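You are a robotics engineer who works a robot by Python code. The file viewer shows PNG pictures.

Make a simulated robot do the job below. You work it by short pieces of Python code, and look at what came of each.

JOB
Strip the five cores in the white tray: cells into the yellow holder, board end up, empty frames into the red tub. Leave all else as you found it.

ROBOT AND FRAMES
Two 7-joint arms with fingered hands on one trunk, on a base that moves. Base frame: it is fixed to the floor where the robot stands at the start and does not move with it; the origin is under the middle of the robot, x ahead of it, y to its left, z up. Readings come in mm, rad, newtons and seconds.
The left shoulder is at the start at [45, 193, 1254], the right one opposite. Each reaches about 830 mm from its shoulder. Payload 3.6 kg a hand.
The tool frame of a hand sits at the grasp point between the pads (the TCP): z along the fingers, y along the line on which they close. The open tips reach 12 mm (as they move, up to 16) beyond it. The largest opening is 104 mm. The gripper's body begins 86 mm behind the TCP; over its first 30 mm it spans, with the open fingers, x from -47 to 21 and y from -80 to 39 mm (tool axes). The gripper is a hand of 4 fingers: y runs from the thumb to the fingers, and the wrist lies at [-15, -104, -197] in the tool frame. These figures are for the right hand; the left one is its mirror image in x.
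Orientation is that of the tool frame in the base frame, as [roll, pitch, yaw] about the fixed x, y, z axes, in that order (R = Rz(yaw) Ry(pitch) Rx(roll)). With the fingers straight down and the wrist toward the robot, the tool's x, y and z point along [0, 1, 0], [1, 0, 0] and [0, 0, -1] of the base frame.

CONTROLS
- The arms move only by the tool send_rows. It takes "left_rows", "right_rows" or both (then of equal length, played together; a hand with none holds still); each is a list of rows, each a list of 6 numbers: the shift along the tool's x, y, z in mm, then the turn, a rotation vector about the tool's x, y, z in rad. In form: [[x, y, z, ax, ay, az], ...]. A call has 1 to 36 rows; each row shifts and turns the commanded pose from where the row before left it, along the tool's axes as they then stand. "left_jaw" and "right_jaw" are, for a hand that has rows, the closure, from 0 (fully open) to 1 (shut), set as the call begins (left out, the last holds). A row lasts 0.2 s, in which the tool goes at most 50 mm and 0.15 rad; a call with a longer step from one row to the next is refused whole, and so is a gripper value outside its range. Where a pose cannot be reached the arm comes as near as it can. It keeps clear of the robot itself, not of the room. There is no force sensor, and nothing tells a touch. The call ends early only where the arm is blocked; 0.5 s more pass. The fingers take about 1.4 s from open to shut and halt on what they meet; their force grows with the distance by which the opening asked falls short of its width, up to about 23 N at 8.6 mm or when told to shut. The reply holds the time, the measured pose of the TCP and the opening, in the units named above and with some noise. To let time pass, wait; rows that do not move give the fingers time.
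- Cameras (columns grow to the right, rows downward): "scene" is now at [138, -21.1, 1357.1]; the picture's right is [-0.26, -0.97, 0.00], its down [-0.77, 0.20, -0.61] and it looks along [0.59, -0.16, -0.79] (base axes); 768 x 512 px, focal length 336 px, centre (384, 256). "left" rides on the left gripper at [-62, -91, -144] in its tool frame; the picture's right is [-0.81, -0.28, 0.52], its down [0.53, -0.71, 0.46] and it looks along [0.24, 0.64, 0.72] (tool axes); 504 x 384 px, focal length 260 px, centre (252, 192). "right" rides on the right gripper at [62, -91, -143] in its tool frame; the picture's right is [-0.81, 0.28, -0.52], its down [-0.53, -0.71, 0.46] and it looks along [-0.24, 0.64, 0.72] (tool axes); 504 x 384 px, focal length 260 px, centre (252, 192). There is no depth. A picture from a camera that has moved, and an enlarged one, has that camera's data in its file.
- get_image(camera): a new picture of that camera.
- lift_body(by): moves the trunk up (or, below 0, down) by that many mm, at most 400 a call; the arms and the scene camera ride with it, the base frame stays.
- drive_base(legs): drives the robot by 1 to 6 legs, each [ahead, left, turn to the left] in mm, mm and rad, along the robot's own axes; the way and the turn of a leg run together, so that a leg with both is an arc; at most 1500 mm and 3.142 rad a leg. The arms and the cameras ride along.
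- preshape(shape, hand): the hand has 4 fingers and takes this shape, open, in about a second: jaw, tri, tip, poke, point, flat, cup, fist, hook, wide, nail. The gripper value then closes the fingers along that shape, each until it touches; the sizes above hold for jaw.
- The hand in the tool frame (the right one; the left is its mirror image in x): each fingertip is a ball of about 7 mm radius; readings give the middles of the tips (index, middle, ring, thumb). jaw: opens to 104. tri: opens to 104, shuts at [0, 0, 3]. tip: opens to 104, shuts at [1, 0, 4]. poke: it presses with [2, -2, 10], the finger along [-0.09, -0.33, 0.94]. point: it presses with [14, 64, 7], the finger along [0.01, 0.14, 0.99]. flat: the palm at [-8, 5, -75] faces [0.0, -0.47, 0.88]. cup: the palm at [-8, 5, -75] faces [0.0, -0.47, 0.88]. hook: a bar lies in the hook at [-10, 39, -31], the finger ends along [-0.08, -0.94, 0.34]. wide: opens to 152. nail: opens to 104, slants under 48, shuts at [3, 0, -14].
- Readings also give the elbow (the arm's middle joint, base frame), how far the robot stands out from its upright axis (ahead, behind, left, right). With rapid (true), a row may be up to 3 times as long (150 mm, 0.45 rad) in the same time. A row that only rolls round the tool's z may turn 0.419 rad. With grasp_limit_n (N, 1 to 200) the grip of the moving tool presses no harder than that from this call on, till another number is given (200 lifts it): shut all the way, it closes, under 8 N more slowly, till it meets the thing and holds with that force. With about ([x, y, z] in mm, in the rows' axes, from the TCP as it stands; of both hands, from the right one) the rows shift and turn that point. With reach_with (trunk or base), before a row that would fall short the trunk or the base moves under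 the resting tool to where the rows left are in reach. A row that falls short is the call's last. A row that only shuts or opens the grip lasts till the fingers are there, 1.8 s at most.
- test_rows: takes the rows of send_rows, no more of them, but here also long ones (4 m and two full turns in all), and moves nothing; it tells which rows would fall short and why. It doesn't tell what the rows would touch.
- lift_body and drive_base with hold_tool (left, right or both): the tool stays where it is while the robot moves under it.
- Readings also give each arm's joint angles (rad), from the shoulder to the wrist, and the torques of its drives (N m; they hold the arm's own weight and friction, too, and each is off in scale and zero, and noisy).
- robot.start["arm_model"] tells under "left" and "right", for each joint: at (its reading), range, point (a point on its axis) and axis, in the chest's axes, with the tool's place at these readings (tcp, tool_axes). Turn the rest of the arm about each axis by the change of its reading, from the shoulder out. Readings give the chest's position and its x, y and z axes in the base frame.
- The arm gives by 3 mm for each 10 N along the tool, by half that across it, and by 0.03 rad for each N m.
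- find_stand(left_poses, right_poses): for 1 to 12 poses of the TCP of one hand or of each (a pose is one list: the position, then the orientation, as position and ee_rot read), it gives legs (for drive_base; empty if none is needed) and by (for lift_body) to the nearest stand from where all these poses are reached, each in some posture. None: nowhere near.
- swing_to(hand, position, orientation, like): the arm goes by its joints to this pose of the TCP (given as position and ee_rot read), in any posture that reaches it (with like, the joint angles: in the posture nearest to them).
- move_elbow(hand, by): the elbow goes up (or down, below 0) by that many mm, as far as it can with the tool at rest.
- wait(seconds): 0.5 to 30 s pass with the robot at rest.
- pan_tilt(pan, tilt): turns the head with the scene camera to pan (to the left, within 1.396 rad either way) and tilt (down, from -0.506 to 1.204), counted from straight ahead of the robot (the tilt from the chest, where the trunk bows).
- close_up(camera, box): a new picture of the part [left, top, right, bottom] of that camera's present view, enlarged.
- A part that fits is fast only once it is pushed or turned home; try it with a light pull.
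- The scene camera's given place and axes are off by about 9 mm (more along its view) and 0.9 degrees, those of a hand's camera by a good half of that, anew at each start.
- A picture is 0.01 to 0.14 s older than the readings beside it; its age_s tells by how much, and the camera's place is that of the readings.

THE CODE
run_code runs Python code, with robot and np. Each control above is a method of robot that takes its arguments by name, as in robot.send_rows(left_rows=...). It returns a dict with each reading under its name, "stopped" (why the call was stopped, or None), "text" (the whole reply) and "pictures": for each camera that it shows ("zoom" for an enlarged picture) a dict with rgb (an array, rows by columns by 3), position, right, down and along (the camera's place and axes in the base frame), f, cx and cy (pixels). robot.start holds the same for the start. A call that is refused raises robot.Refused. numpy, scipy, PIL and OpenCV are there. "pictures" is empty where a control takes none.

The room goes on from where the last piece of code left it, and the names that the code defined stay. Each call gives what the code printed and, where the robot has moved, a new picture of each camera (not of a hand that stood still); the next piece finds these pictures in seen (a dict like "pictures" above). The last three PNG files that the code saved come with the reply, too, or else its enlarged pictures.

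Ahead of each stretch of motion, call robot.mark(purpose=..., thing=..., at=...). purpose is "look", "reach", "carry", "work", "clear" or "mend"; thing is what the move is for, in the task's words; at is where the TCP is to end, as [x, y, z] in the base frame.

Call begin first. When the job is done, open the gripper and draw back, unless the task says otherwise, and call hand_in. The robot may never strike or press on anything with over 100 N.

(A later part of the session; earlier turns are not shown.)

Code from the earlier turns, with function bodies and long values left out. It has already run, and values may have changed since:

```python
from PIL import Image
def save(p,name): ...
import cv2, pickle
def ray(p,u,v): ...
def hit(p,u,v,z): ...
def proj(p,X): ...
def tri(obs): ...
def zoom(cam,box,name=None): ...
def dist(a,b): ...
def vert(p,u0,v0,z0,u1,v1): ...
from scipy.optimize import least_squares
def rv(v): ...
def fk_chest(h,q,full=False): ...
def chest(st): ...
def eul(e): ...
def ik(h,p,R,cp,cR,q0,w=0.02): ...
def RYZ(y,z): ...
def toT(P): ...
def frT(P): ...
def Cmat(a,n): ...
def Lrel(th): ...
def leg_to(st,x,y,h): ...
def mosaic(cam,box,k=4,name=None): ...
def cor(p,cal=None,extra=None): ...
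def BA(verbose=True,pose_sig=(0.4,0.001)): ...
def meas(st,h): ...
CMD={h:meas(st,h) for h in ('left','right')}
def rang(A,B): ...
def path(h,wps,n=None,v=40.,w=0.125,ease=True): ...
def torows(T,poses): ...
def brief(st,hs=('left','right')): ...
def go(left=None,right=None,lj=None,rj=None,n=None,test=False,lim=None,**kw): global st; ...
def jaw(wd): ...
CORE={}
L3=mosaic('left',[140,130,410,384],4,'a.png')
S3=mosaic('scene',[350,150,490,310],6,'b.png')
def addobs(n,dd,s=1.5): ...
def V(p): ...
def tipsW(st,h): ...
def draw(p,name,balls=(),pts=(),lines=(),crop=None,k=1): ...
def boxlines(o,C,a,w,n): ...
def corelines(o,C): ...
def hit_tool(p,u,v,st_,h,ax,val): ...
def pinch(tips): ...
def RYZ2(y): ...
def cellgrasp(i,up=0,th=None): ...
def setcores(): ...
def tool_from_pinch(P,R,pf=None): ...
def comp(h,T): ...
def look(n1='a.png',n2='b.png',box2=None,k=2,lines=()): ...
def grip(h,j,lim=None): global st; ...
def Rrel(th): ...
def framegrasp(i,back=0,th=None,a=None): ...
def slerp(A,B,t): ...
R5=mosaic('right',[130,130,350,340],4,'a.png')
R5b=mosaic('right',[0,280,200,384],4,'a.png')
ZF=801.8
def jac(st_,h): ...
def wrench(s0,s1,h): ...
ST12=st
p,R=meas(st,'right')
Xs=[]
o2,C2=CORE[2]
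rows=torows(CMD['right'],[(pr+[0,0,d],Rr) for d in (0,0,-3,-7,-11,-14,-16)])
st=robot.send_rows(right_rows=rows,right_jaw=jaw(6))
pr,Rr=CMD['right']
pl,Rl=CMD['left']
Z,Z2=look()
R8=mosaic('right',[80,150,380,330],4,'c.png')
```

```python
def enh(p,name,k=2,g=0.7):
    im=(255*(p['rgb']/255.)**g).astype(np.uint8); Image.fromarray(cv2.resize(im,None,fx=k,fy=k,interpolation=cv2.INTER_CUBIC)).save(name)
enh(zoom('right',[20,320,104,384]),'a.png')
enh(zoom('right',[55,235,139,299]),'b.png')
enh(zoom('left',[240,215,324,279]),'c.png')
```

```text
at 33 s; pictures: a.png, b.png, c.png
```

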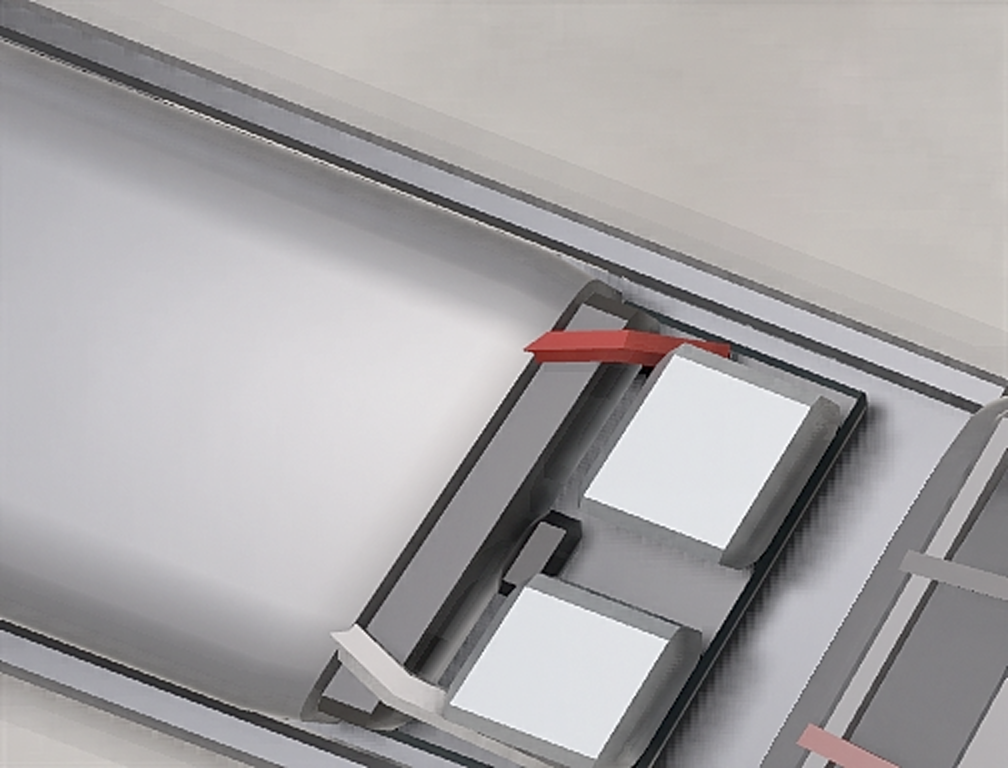

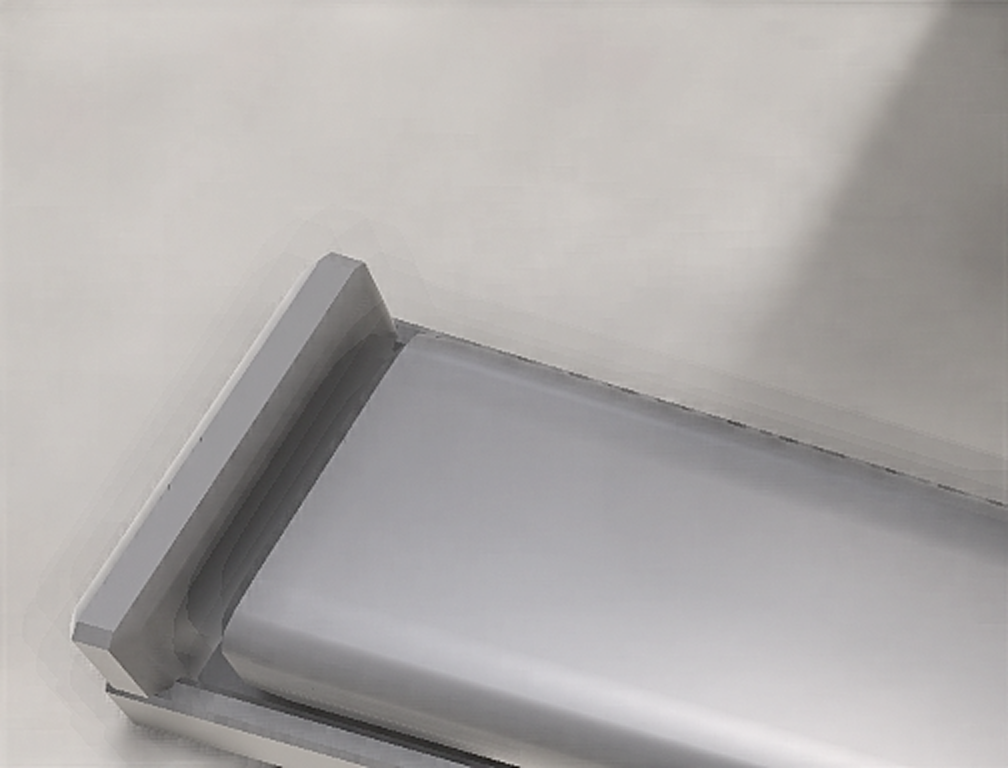

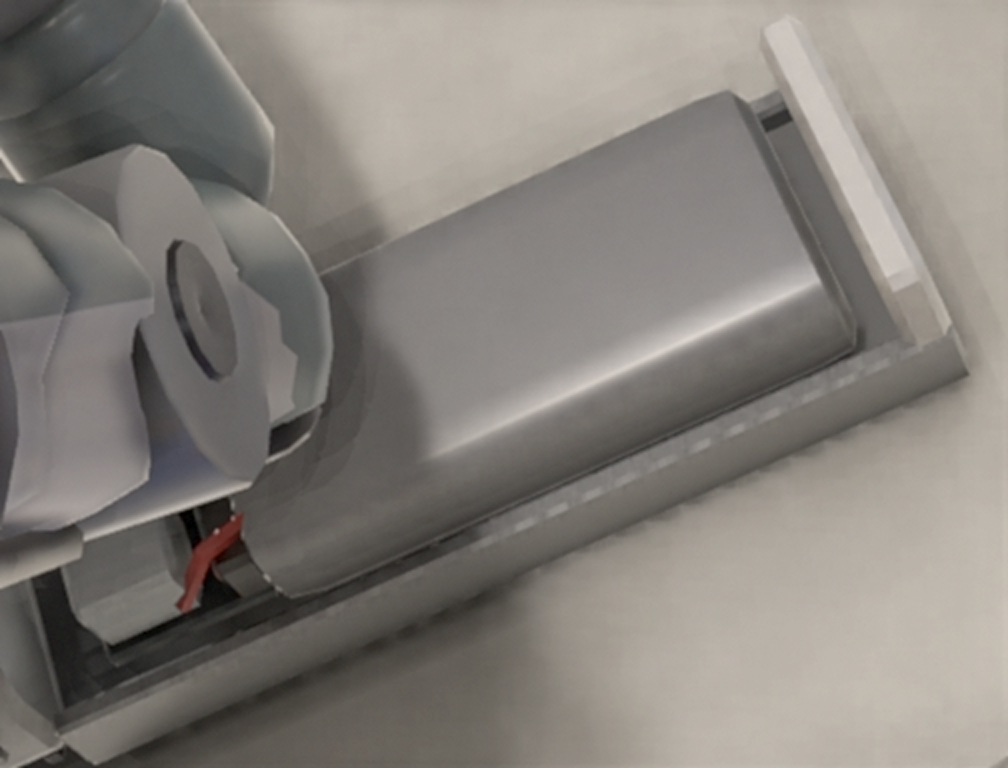

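```python
Zc=zoom('left',[236,213,324,283]); Zc['cam']='left'; enh(Zc,'a.png')
Zs=zoom('scene',[378,262,448,312]); Zs['cam']='scene'; enh(Zs,'b.png',1.5)
Zr=zoom('right',[92,180,192,256]); Zr['cam']='right'; enh(Zr,'c.png',2,0.55)
```

```text
at 33 s; pictures: a.png, b.png, c.png
```

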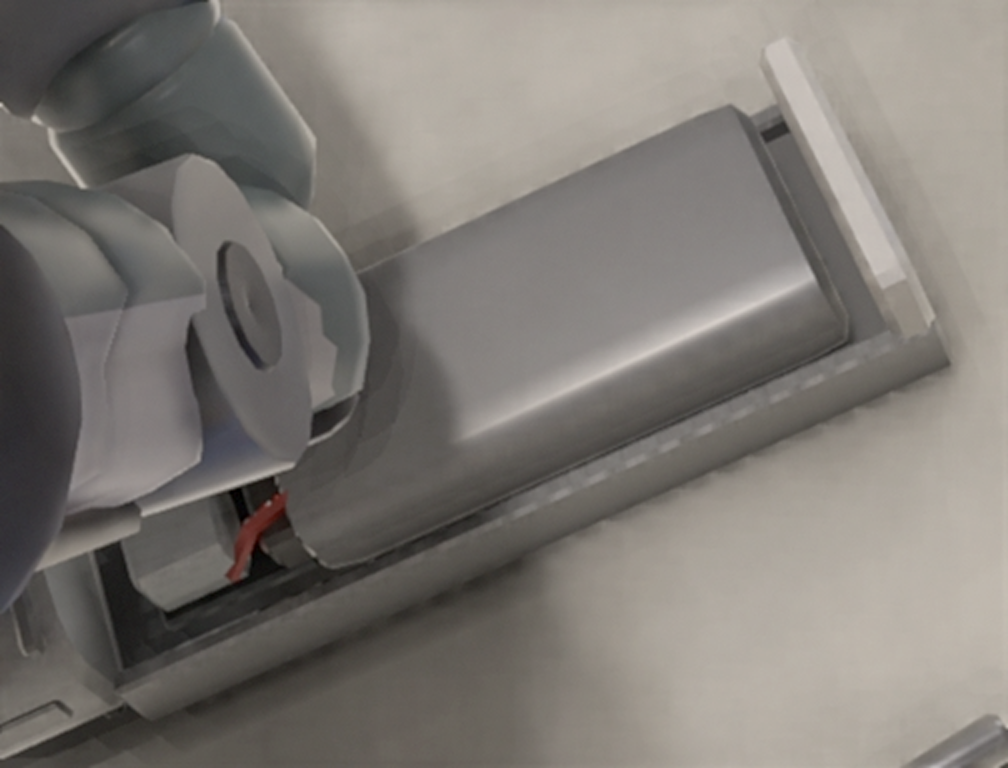

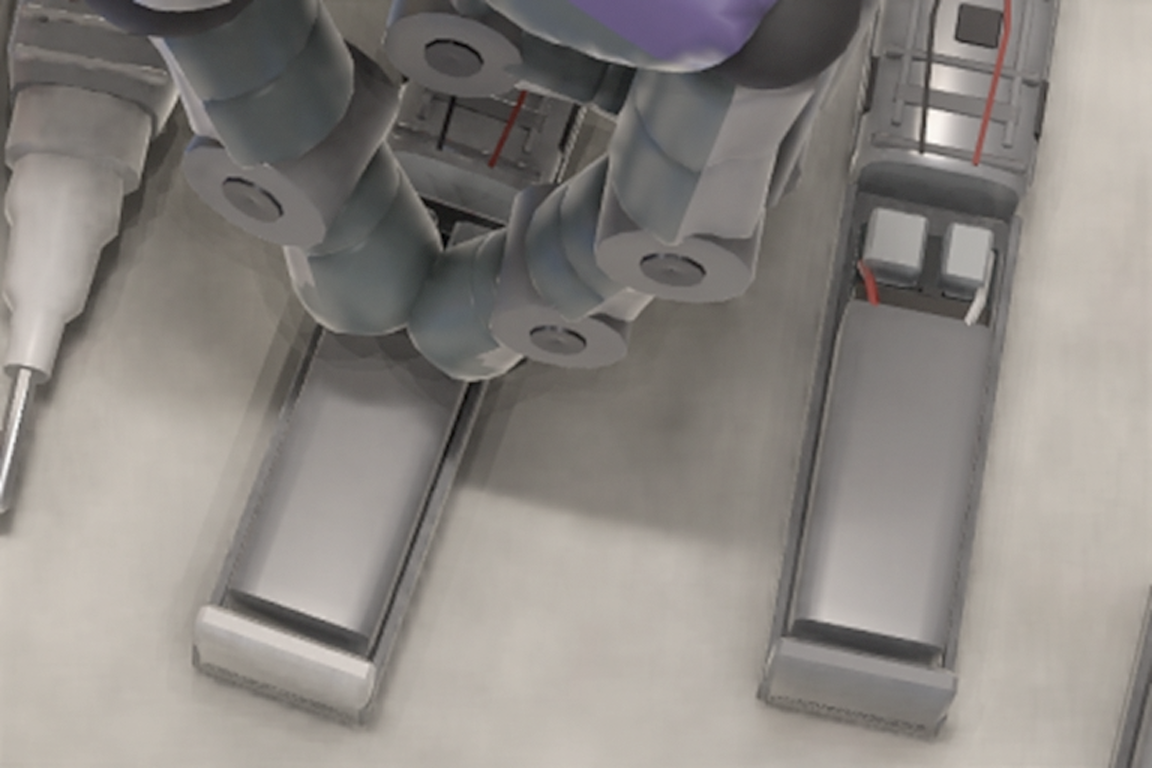

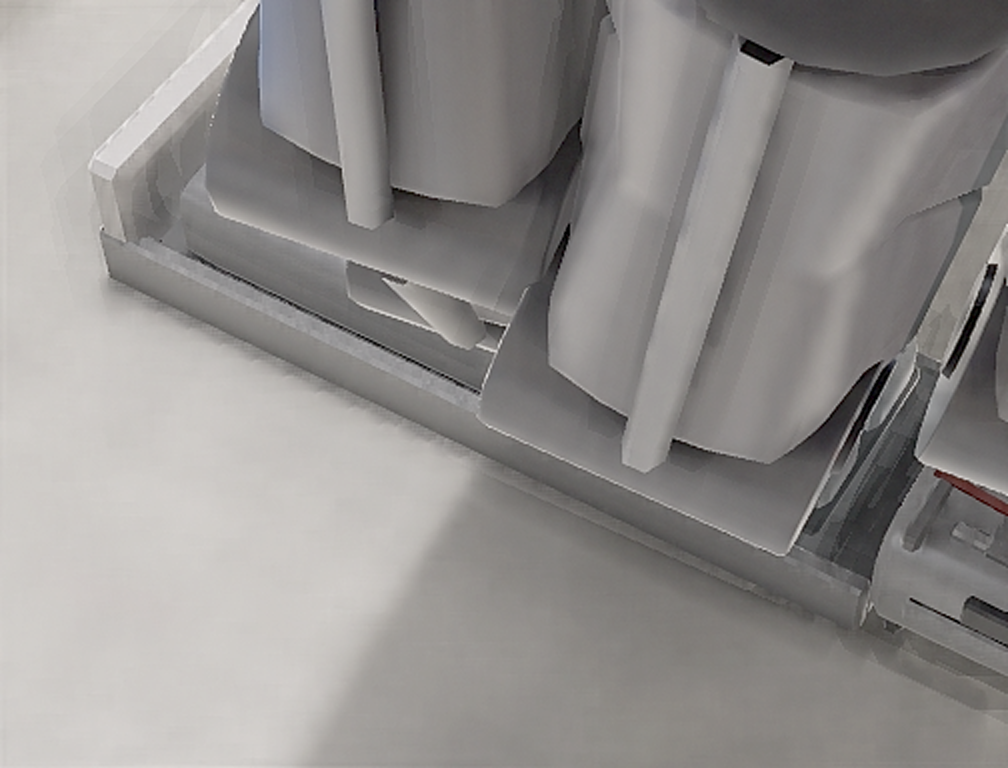

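```python
h2=lambda u,v,k=2:(u/k-.5+.5/k,v/k-.5+.5/k)
Zc_,Zr_,Zs_=V(Zc),V(Zr),V(Zs)
# frame model fit: x,y,yaw, zb (bottom), zw (wall top), W, L, zp (plate top); corners seen by both hand cameras and the scene camera
obs=[(Zc_,h2(950,366),('e',1,'b')),(Zc_,h2(935,322),('e',1,'w')),(Zc_,h2(147,720),('f',1,'b')),(Zc_,h2(118,686),('f',1,'w')),
     (Zr_,h2(108,276),('e',-1,'b')),(Zr_,h2(102,229),('e',-1,'w')),(Zr_,h2(862,630),('f',-1,'b')),(Zr_,h2(858,597),('f',-1,'w')),
     (Zs_,h2(193,659,1.5),('e',1,'b')),(Zs_,h2(362,720,1.5),('e',-1,'b'))]
def fm(x):
    C=Cmat([np.cos(x[2]),np.sin(x[2]),0],[0,0,1]); out=[]
    for p,uv,(e,s,h) in obs:
        X=np.array([x[0],x[1],0])+C@np.array([0 if e=='e' else x[6],s*x[5],x[3] if h=='b' else x[4]]); out+=list(proj(p,X)-uv)
    return np.array(out)
s=least_squares(fm,[518,-6,-0.35,802,808,9.6,60]); print(s.x,np.degrees(s.x[2]),s.fun)
for p,(a,b) in ((Zc_,((950,366),(935,322))),(Zc_,((147,720),(118,686))),(Zr_,((108,276),(102,229))),(Zr_,((862,630),(858,597)))): print(vert(p,*h2(*a),s.x[3],*h2(*b)))
x=s.x; Cf=Cmat([np.cos(x[2]),np.sin(x[2]),0],[0,0,1]); of=np.array([x[0],x[1],0])
# cell end-face outlines: intersect with the plane a=const in the frame
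def hit_a(p,u,v,a0):
    o,d=ray(p,u,v); o=Cf.T@(o-of); d=Cf.T@d; return o+d*(a0-o[0])/d[0]
for a0 in (4.5,5.5):
    print('a0',a0,[hit_a(Zc_,*h2(u,v),a0) for u,v in ((733,106),(752,125),(815,270),(845,315),(847,338))])
    print('scene',[hit_a(Zs_,*h2(u,v,1.5),a0) for u,v in ((229,596),(240,590),(300,611),(362,634),(372,643))])
for a0 in (43,44): print('a0',a0,[hit_a(Zc_,*h2(u,v),a0) for u,v in ((277,480),(300,540),(315,558),(330,567))])
```

```text
[519.97  -2.44  -0.38 804.35 810.63  10.43  59.43] -21.77732652402309 [ 3.83 -3.24  2.66 -0.52  4.   -4.5   0.34 -1.68  3.76  0.58  0.87  0.52 -0.04  2.71  5.72  0.47 -5.06 -4.05  3.59 -1.04]
(array([524.51,   7.2 , 804.35]), np.float64(6.900000000010664), np.float64(2.3225168369008107))
(array([579.83, -14.73, 804.35]), np.float64(6.000000000010459), np.float64(4.6169386774645975))
(array([515.61, -12.11, 804.35]), np.float64(6.100000000010482), np.float64(2.8822296243240486))
(array([571.24, -33.75, 804.35]), np.float64(5.200000000010277), np.float64(5.202648929243858))
a0 4.5 [array([  4.5 ,  46.08, 905.96]), array([  4.5 ,  34.78, 884.91]), array([  4.5 ,  48.19, 897.82]), array([  4.5 ,  40.02, 877.27]), array([  4.5 ,  50.99, 898.14])]
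scene [array([  4.5 ,   7.33, 814.16]), array([  4.5 ,   6.17, 817.32]), array([  4.5 ,  -0.59, 817.46]), array([  4.5 ,  -7.56, 817.2 ]), array([  4.5 ,  -8.78, 815.48])]
a0 5.5 [array([  5.5 ,  11.12, 846.78]), array([  5.5 ,  -8.65, 809.95]), array([  5.5 ,  14.81, 832.55]), array([  5.5 ,   0.51, 796.59]), array([  5.5 ,  19.71, 833.1 ])]
scene [array([  5.5 ,   7.6 , 811.12]), array([  5.5 ,   6.44, 814.3 ]), array([  5.5 ,  -0.36, 814.44]), array([  5.5 ,  -7.37, 814.17]), array([  5.5 ,  -8.6 , 812.45])]
a0 43 [array([ 43.  ,   5.78, 818.67]), array([ 43.  ,   9.7 , 817.46]), array([ 43.  ,  10.03, 814.92]), array([ 43.  ,   9.4 , 811.54])]
a0 44 [array([ 44. ,   3.6, 814.5]), array([ 44.  ,   7.62, 813.26]), array([ 44.  ,   7.95, 810.65]), array([ 44.  ,   7.31, 807.19])]
at 33 s; pictures: none, as the robot has not moved
```

```python
robot.mark(purpose="mend",thing="grip the cell anew with the nails",at=[554.,-17.,812.])
st=robot.preshape(shape='nail',hand='left'); print(st['left_fingertips'],st['left_gripper_width'])
grip('left',jaw(26))
ST14=st
Ln=zoom('left',[165,165,305,305]); Ln['cam']='left'; draw(Ln,'a.png',[(t,7) for t in tipsW(st,'left')[[0,3]]],k=2)
Sn=zoom('scene',[368,232,464,296]); Sn['cam']='scene'; draw(Sn,'b.png',[(t,7) for t in tipsW(st,'left')[[0,3]]],k=1.5)
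Rn=zoom('right',[70,130,240,260]); Rn['cam']='right'; enh(Rn,'c.png')
```

```text
[[-0.2, 58.6, 1.6], [7.7, -3.6, -46.8], [24.8, -7.4, -54.8], [-1.3, -56.6, 1.7]] 98.4
t 35.9 stopped None
left [556.8 -17.3 839.2] err [ 2.73 -0.54 -0.24] [-0.28 -0.12 -0.07] w 26.5 q [ 0.69  0.38 -0.64  1.75  1.16 -1.54 -0.87] tq [11.14  0.61  4.64  5.89  0.69  0.26 -0.18]
[[-3.1, 20.3, -14.5], [7.7, -3.6, -46.8], [24.8, -7.4, -54.8], [-1.6, -20.8, -15.1]]
at 36 s; pictures: scene, right, left, a.png, b.png, c.png
```

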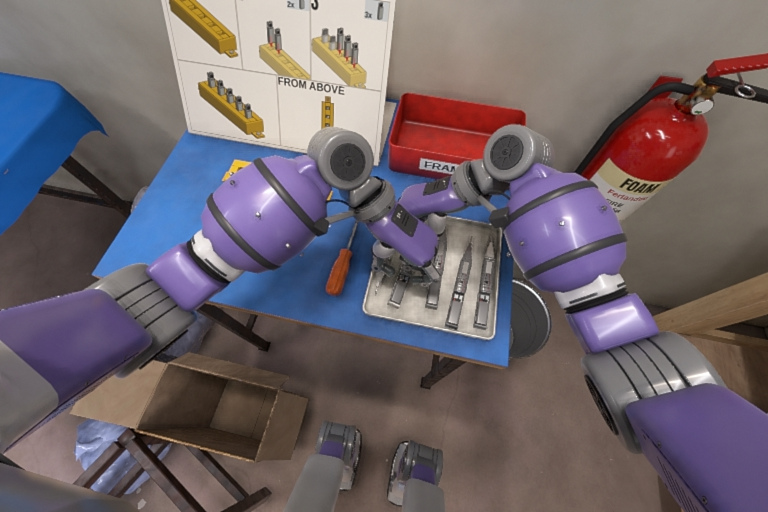

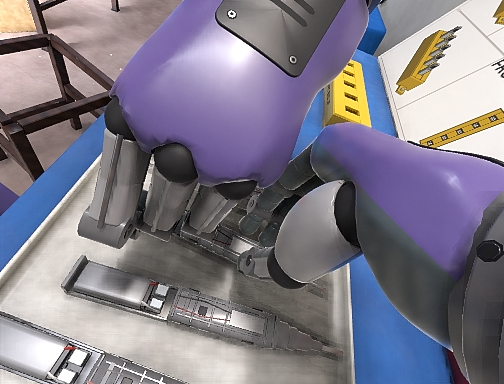

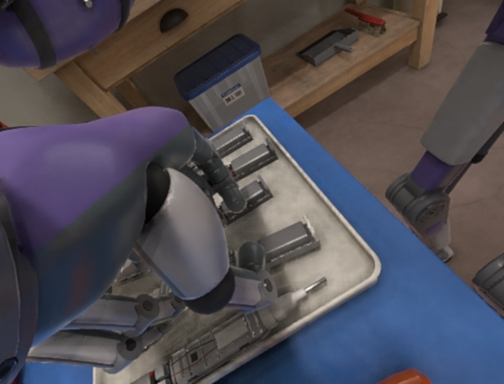

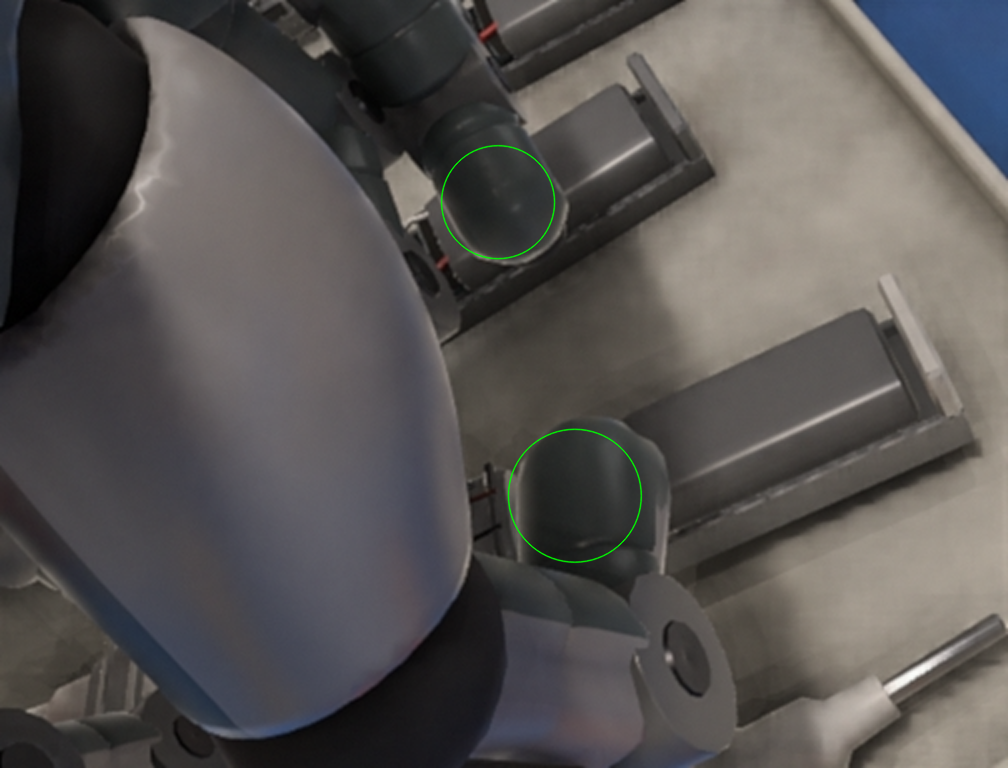

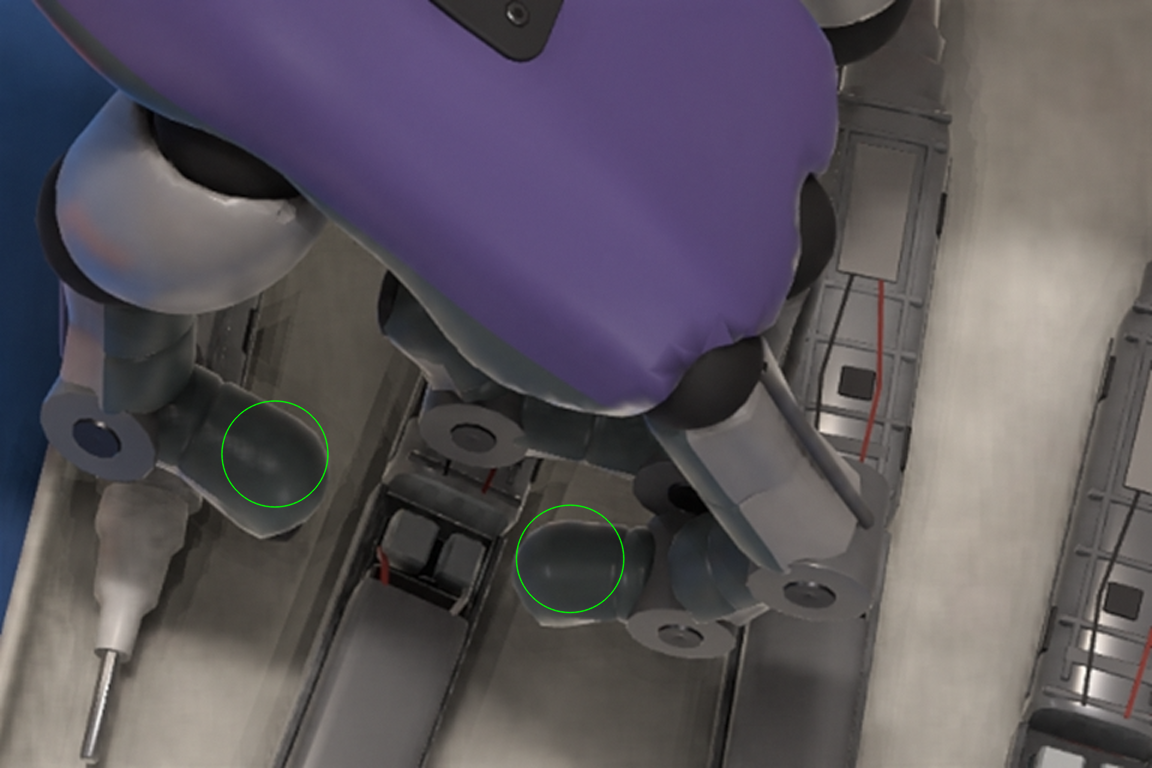

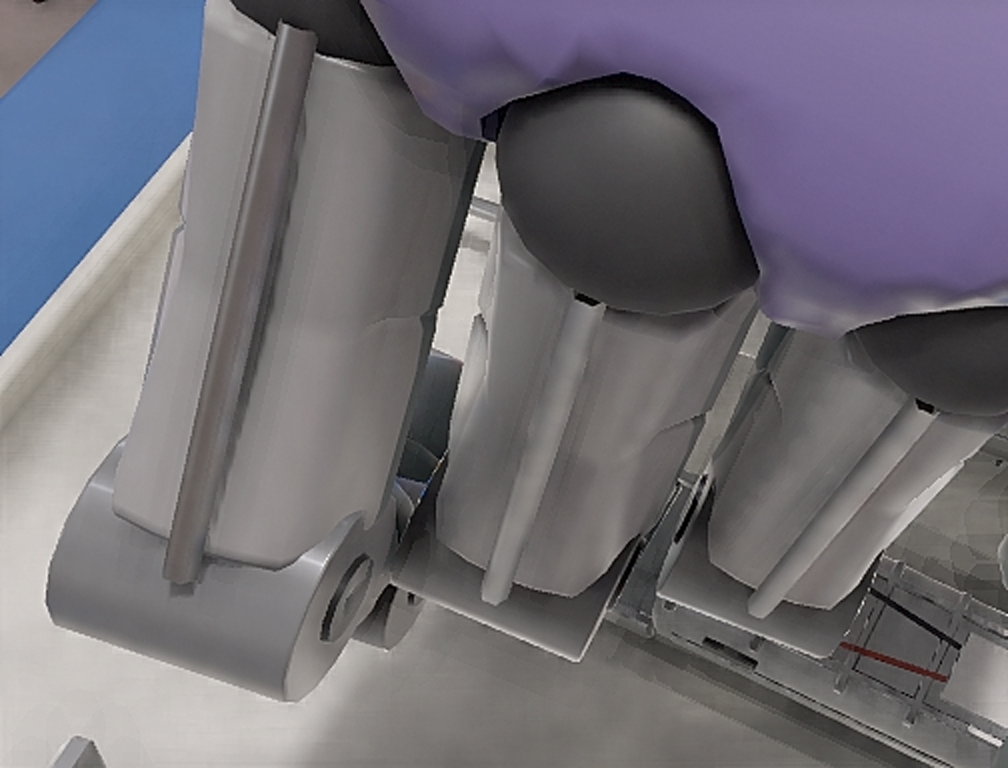

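```python
def crop(p,X,half=(110,70),k=5,g=0.75):
    u=proj(V(p),X); x0=int(np.clip(u[0]-half[0],0,p['rgb'].shape[1]-2*half[0])); y0=int(np.clip(u[1]-half[1],0,p['rgb'].shape[0]-2*half[1]))
    im=p['rgb'][y0:y0+2*half[1],x0:x0+2*half[0]]; im=(255*(im/255.)**g).astype(np.uint8)
    q=dict(p); q['rgb']=cv2.resize(im,None,fx=k,fy=k,interpolation=cv2.INTER_CUBIC); q['f']=p['f']*k; q['cx']=(p['cx']-x0+.5)*k-.5; q['cy']=(p['cy']-y0+.5)*k-.5
    return q
o3,C3=CORE[3]; X=o3+C3@np.array([-20,0,7])
cA=crop(L3,X,(135,105),4); save(cA,'a.png')
R5b['ex']=R5['ex']; cB=crop(R5b,X,(220,100),3); save(cB,'b.png')
cC=crop(S3,X,(80,125),4); save(cC,'c.png')
```

```text
at 36 s; pictures: a.png, b.png, c.png
```

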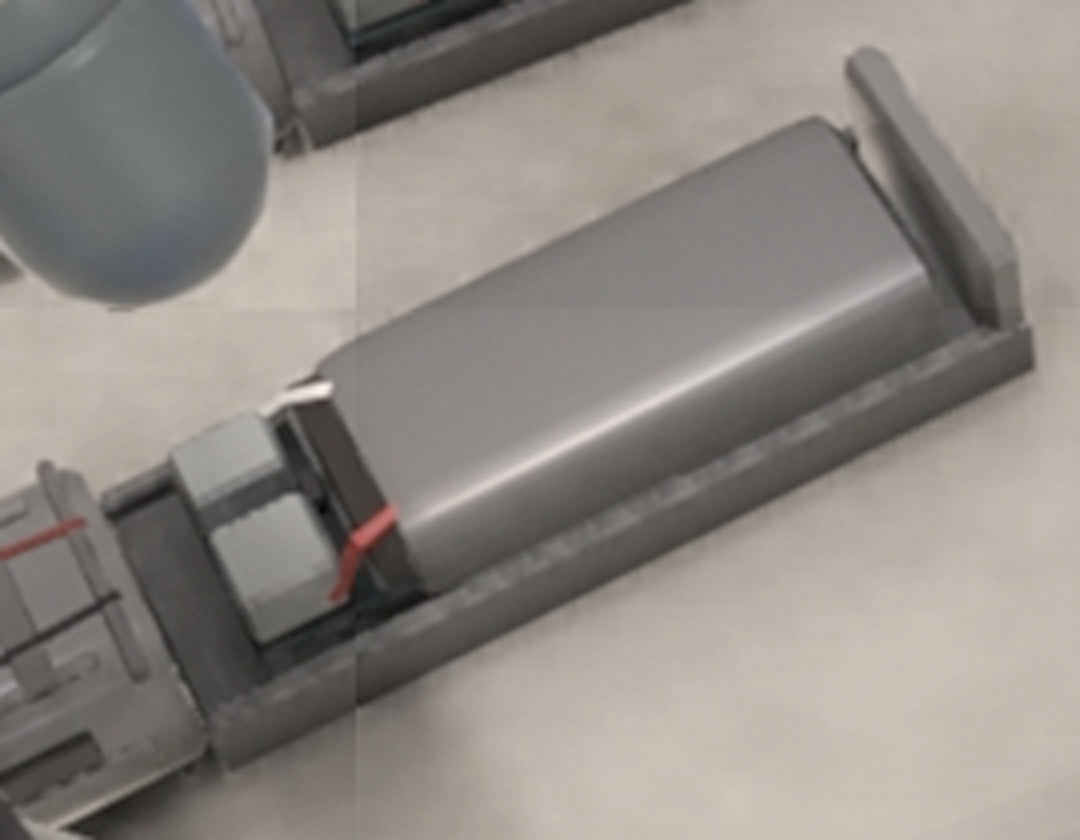

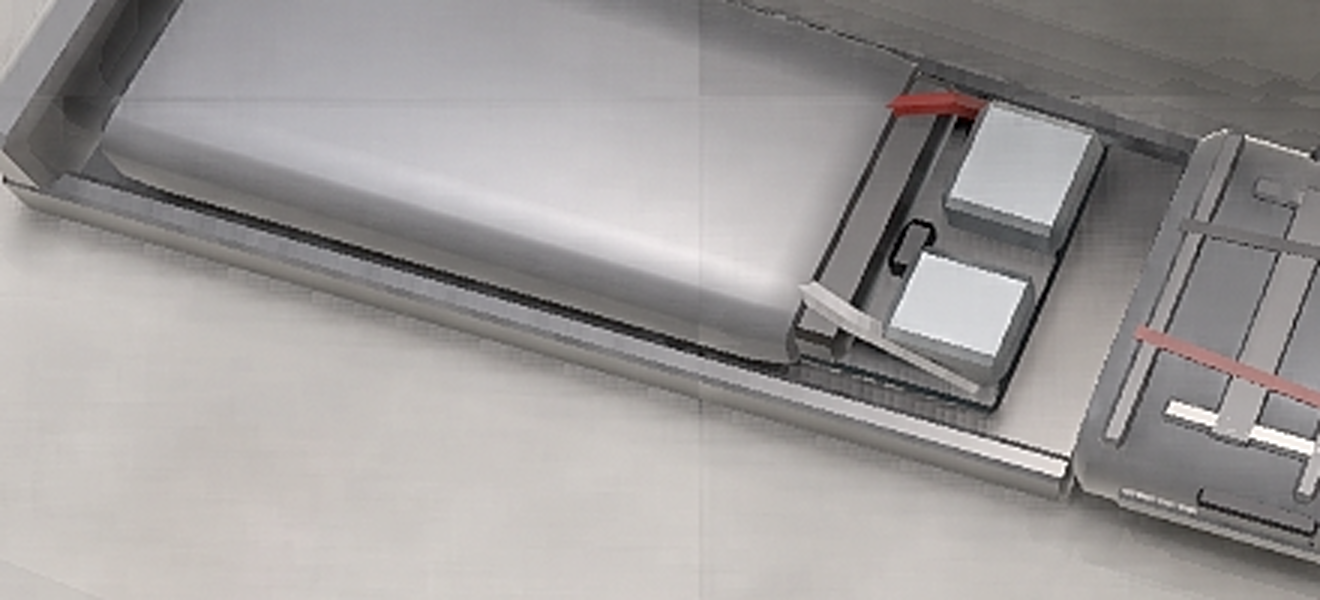

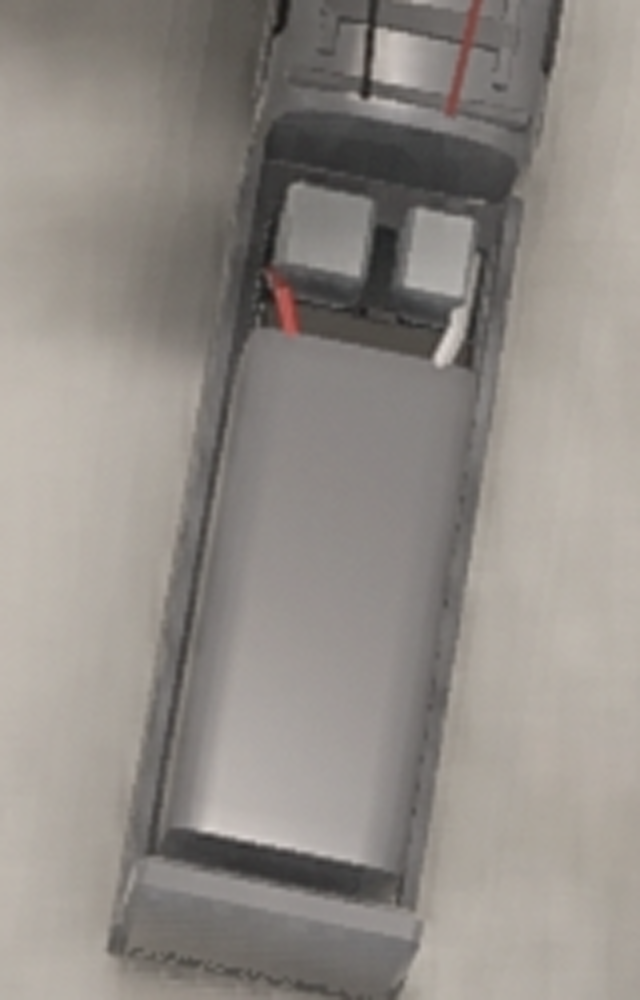

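```python
A_,B_,C_=V(cA),V(cB),V(cC)
loc=lambda X:C3.T@(X-np.array([o3[0],o3[1],0]))
for nm,ob in dict(redend=[(A_,394,513),(B_,890,104),(C_,292,334)],whiteend=[(A_,332,387),(B_,801,291),(C_,441,364)],
   wallR_top_body=[(A_,103,494),(B_,1064,476),(C_,521,204)],compR=[(A_,275,548),(B_,1022,165),(C_,329,226)]).items():
    X,e=tri(ob); print(nm,loc(X),e)
def hit_w(p,u,v,w0):
    o,d=ray(p,u,v); o=loc(o); d=C3.T@d; return o+d*(w0-o[1])/d[1]
for W in (9.5,10,10.5):
    print(W,'L top',hit_w(A_,216,728,W),hit_w(A_,1029,329,W),'bot',hit_w(A_,225,771,W),hit_w(A_,1033,369,W))
    print(W,'R top',hit_w(B_,1064,477,-W),hit_w(B_,3,181,-W),'bot',hit_w(B_,1060,498,-W),hit_w(B_,27,205,-W))
for z in (809,810): print([loc(hit(C_,u,v,z)) for u,v in ((160,640),(176,645),(463,640),(447,640))])
for z in (812,813): print('cell sides',[loc(hit(C_,u,v,z)) for u,v in ((193,640),(436,640))])
```

```text
redend [ -8.34   5.11 815.88] [0.3, 0.3, 0.1]
whiteend [ -8.4   -5.42 815.89] [0.2, 0.2, 0.1]
wallR_top_body [  8.14  -9.79 809.25] [0.1, 0.2, 0.2]
compR [ -0.18   3.9  816.58] [0.2, 0.1, 0.2]
9.5 L top [  8.01   9.5  809.07] [-50.71   9.5  808.44] bot [  8.71   9.5  803.5 ] [-50.62   9.5  803.41]
9.5 R top [  8.25  -9.5  808.28] [-52.58  -9.5  805.47] bot [  8.    -9.5  801.07] [-52.63  -9.5  800.03]
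10 L top [  8.01  10.   809.96] [-50.49  10.   809.34] bot [  8.7   10.   804.42] [-50.41  10.   804.33]
10 R top [  8.48 -10.   811.53] [-51.41 -10.   808.77] bot [  8.23 -10.   804.43] [-51.46 -10.   803.41]
10.5 L top [  8.    10.5  810.86] [-50.27  10.5  810.24] bot [  8.69  10.5  805.34] [-50.19  10.5  805.25]
10.5 R top [  8.71 -10.5  814.78] [-50.24 -10.5  812.06] bot [  8.46 -10.5  807.8 ] [-50.29 -10.5  806.79]
[array([-30.03,  10.02, 809.  ]), array([-30.15,   8.87, 809.  ]), array([-25.43, -10.56, 809.  ]), array([-25.67,  -9.48, 809.  ])]
[array([-30.41,  10.08, 810.  ]), array([-30.53,   8.94, 810.  ]), array([-25.82, -10.46, 810.  ]), array([-26.06,  -9.38, 810.  ])]
cell sides [array([-30.68,   7.98, 812.  ]), array([-27.01,  -8.43, 812.  ])]
cell sides [array([-31.06,   8.05, 813.  ]), array([-27.39,  -8.33, 813.  ])]
at 36 s; pictures: none, as the robot has not moved
```

```python
J={}
for n,(u,v,x) in dict(tDIP=(97,437,-9),iDIP=(680,635,-10),iPIP=(808,594,-12),mDIP=(472,436,2)).items(): J[n]=hit_tool(Sn,*h2(u,v,1.5),ST14,'left',0,x); print(n,J[n])
p,R=meas(ST14,'left')
for n,a,b in (('tDIP',(686,658),(97,437)),('itip',(508,208),(566,572)),('ttip',(592,485),(272,472))):
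    X,e=tri([(V(Ln),*h2(*a)),(V(Sn),*h2(*b,1.5))]); print(n,R.T@(X-p),e)
# core 2's present pose from the frame fit
o2=of+Cf@np.array([51,0,0]); o2[2]=ZF; CORE[2]=(o2,Cf); print(o2)
PN=(np.array([-2.3,-0.2,-13.0]),RYZ2(np.array([-1.0,30,0.0])))
Tn=tool_from_pinch(np.array([*(o2+Cf@np.array([-13,0,0]))[:2],815.]),Cf@Lrel(8),PN); print(Tn[0])
for n in J:
    X=Tn[0]+Tn[1]@(J[n]+[7,0,0]); print(n,X,[CORE[i][1].T@(X-CORE[i][0]) for i in (1,3)])
```

```text
tDIP [ -9.   -43.09 -17.49]
iDIP [-10.    36.88 -15.63]
iPIP [-12.   50.6 -36.5]
mDIP [  2.     4.05 -27.36]
tDIP [ -9.01 -43.   -17.77] [0.2, 0.2]
itip [ -3.45  20.35 -12.18] [0.3, 0.3]
ttip [ -3.6  -20.31 -14.05] [0.2, 0.2]
[567.33 -21.36 801.8 ]
[555.66 -16.83 801.81]
tDIP [570.71  23.46 819.6 ] [array([93.02, -6.09, 17.8 ]), array([-18.65,  97.78,  17.8 ])]
iDIP [542.34 -51.3  817.53] [array([104.64,  73.03,  15.73]), array([-28.42,  18.41,  15.73])]
iPIP [538.5  -64.62 838.42] [array([105.51,  86.86,  36.62]), array([-28.98,   4.56,  36.62])]
mDIP [566.2  -25.07 827.63] [array([86.98, 42.28, 25.83]), array([-11.49,  49.56,  25.83])]
at 36 s; pictures: none, as the robot has not moved
```

```python
st=robot.preshape(shape='tip',hand='left')
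PL=(np.array([-0.3,-0.5,4.8]),RYZ2(np.array([0.3,30,0.8])))
def cellgrasp2(o,C,a=-12.5,z=814.6,th=8): return tool_from_pinch(np.array([*(o+C@np.array([a,0,0]))[:2],z]),C@Lrel(th),PL)
T=cellgrasp2(*CORE[2]); print(T[0])
robot.mark(purpose="mend",thing="pinch the cell anew",at=[float(v) for v in T[0]])
Tc=comp('left',T); Tc=(Tc[0]+[1,0,0],Tc[1])
p0,R0_=CMD['left']
poses=[(p0+(Tc[0]-p0)*np.array([s,s,t]),slerp(R0_,Tc[1],s)) for s,t in ((.1,0),(.3,0),(.6,0.02),(.9,.08),(1,.2),(1,.45),(1,.72),(1,.92),(1,1))]
st=robot.send_rows(left_rows=torows(CMD['left'],poses),left_jaw=jaw(25)); CMD['left']=poses[-1]; brief(st); print(meas(st,'left')[0]-T[0])
Z,Z2=look()
```

```text
[556.48 -17.43 819.32]
t 39.0 stopped None
left [556.5 -17.9 819.1] err [ 1.85 -1.11 -0.56] [ 0.   -0.25 -0.05] w 26.3 q [ 0.67  0.38 -0.66  1.72  1.14 -1.49 -0.95] tq [10.46  0.41  4.63  6.25  0.67  0.19 -0.16]
right [623.  -40.4 827.5] err [1.61 2.09 5.5 ] [0.06 0.18 0.06] w 6.1 q [ 0.84  0.2  -0.62  1.4   1.09 -1.48 -0.81] tq [ 6.37  2.63  1.42  2.27 -0.67 -0.31 -0.17]
[ 0.02 -0.47 -0.22]
at 39 s; pictures: scene, left, a.png, b.png
```

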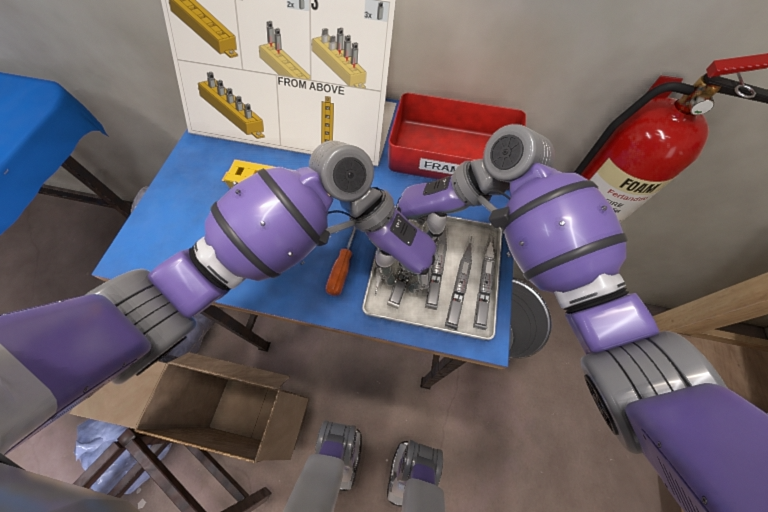

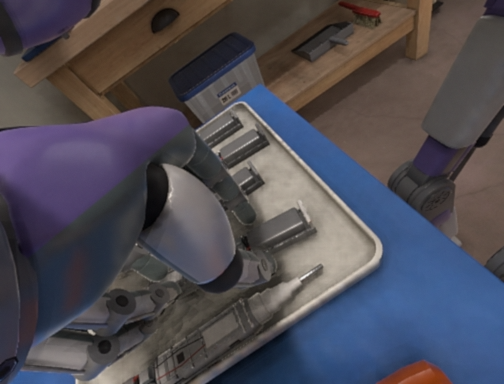

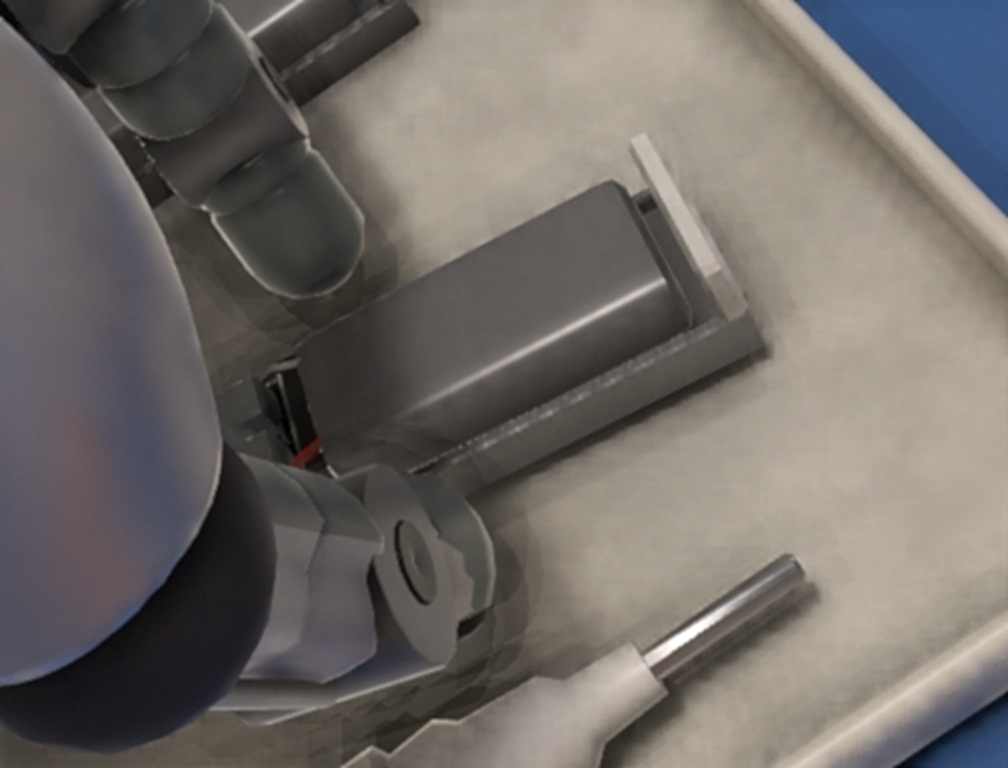

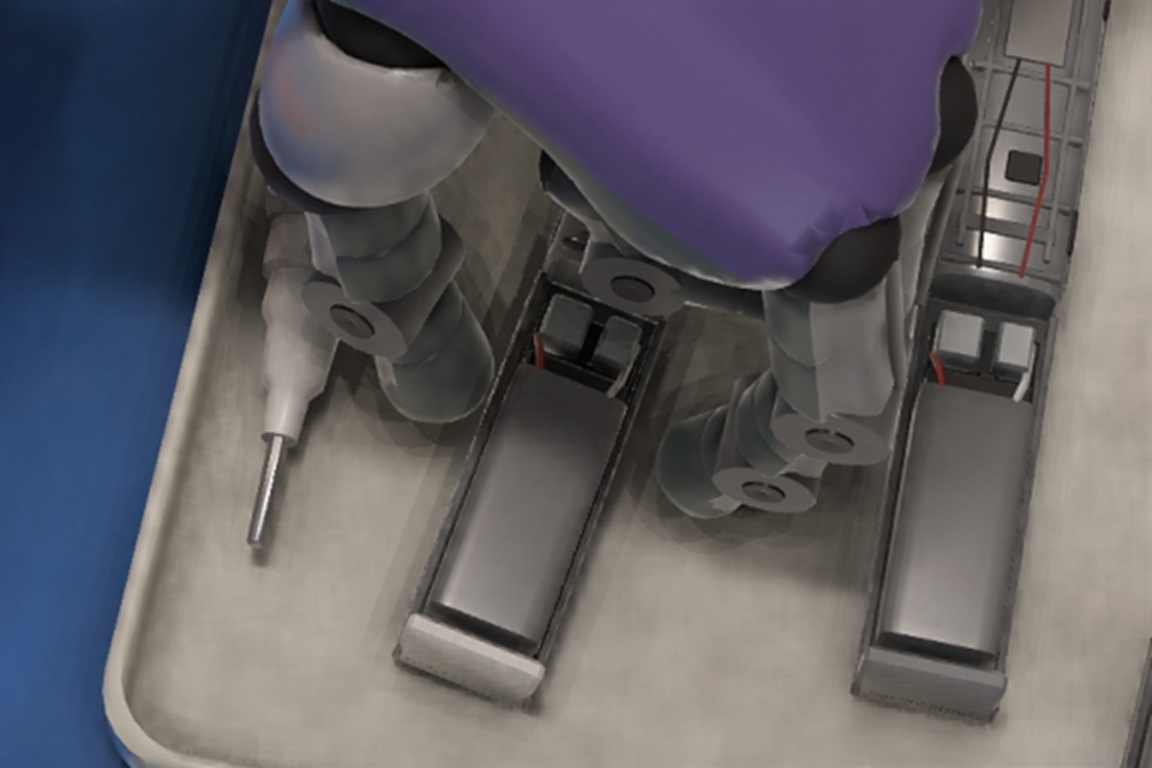

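```python
grip('left',1,20); ST15=st
Z,Z2=look()
R8=mosaic('right',[130,150,380,330],4,'c.png'); print(st['right_fingertips']); brief(st,['right'])
```

```text
t 40.8 stopped None
left [555.1 -17.9 818.6] err [ 0.45 -1.11 -1.06] [ 0.13 -0.24 -0.07] w 11.3 q [ 0.67  0.38 -0.66  1.72  1.14 -1.49 -0.95] tq [10.92  0.93  4.79  5.78  0.7   0.29 -0.22]
[[-0.7, 9.3, 3.2], [8.0, -2.3, -52.8], [25.3, -6.7, -61.3], [0.0, -14.8, 1.6]]
[[8.5, 9.9, 4.1], [-8.4, 9.4, 4.8], [-24.9, -6.7, -55.0], [1.0, -10.7, 3.3]]
t 40.8 stopped None
right [625.5 -41.9 827.5] err [4.11 0.59 5.5 ] [-0.1   0.05  0.09] w 5.2 q [ 0.85  0.2  -0.62  1.4   1.09 -1.48 -0.81] tq [ 6.27  1.51  1.31  2.22 -0.55 -0.22 -0.18]
at 41 s; pictures: scene, left, a.png, b.png, c.png
```

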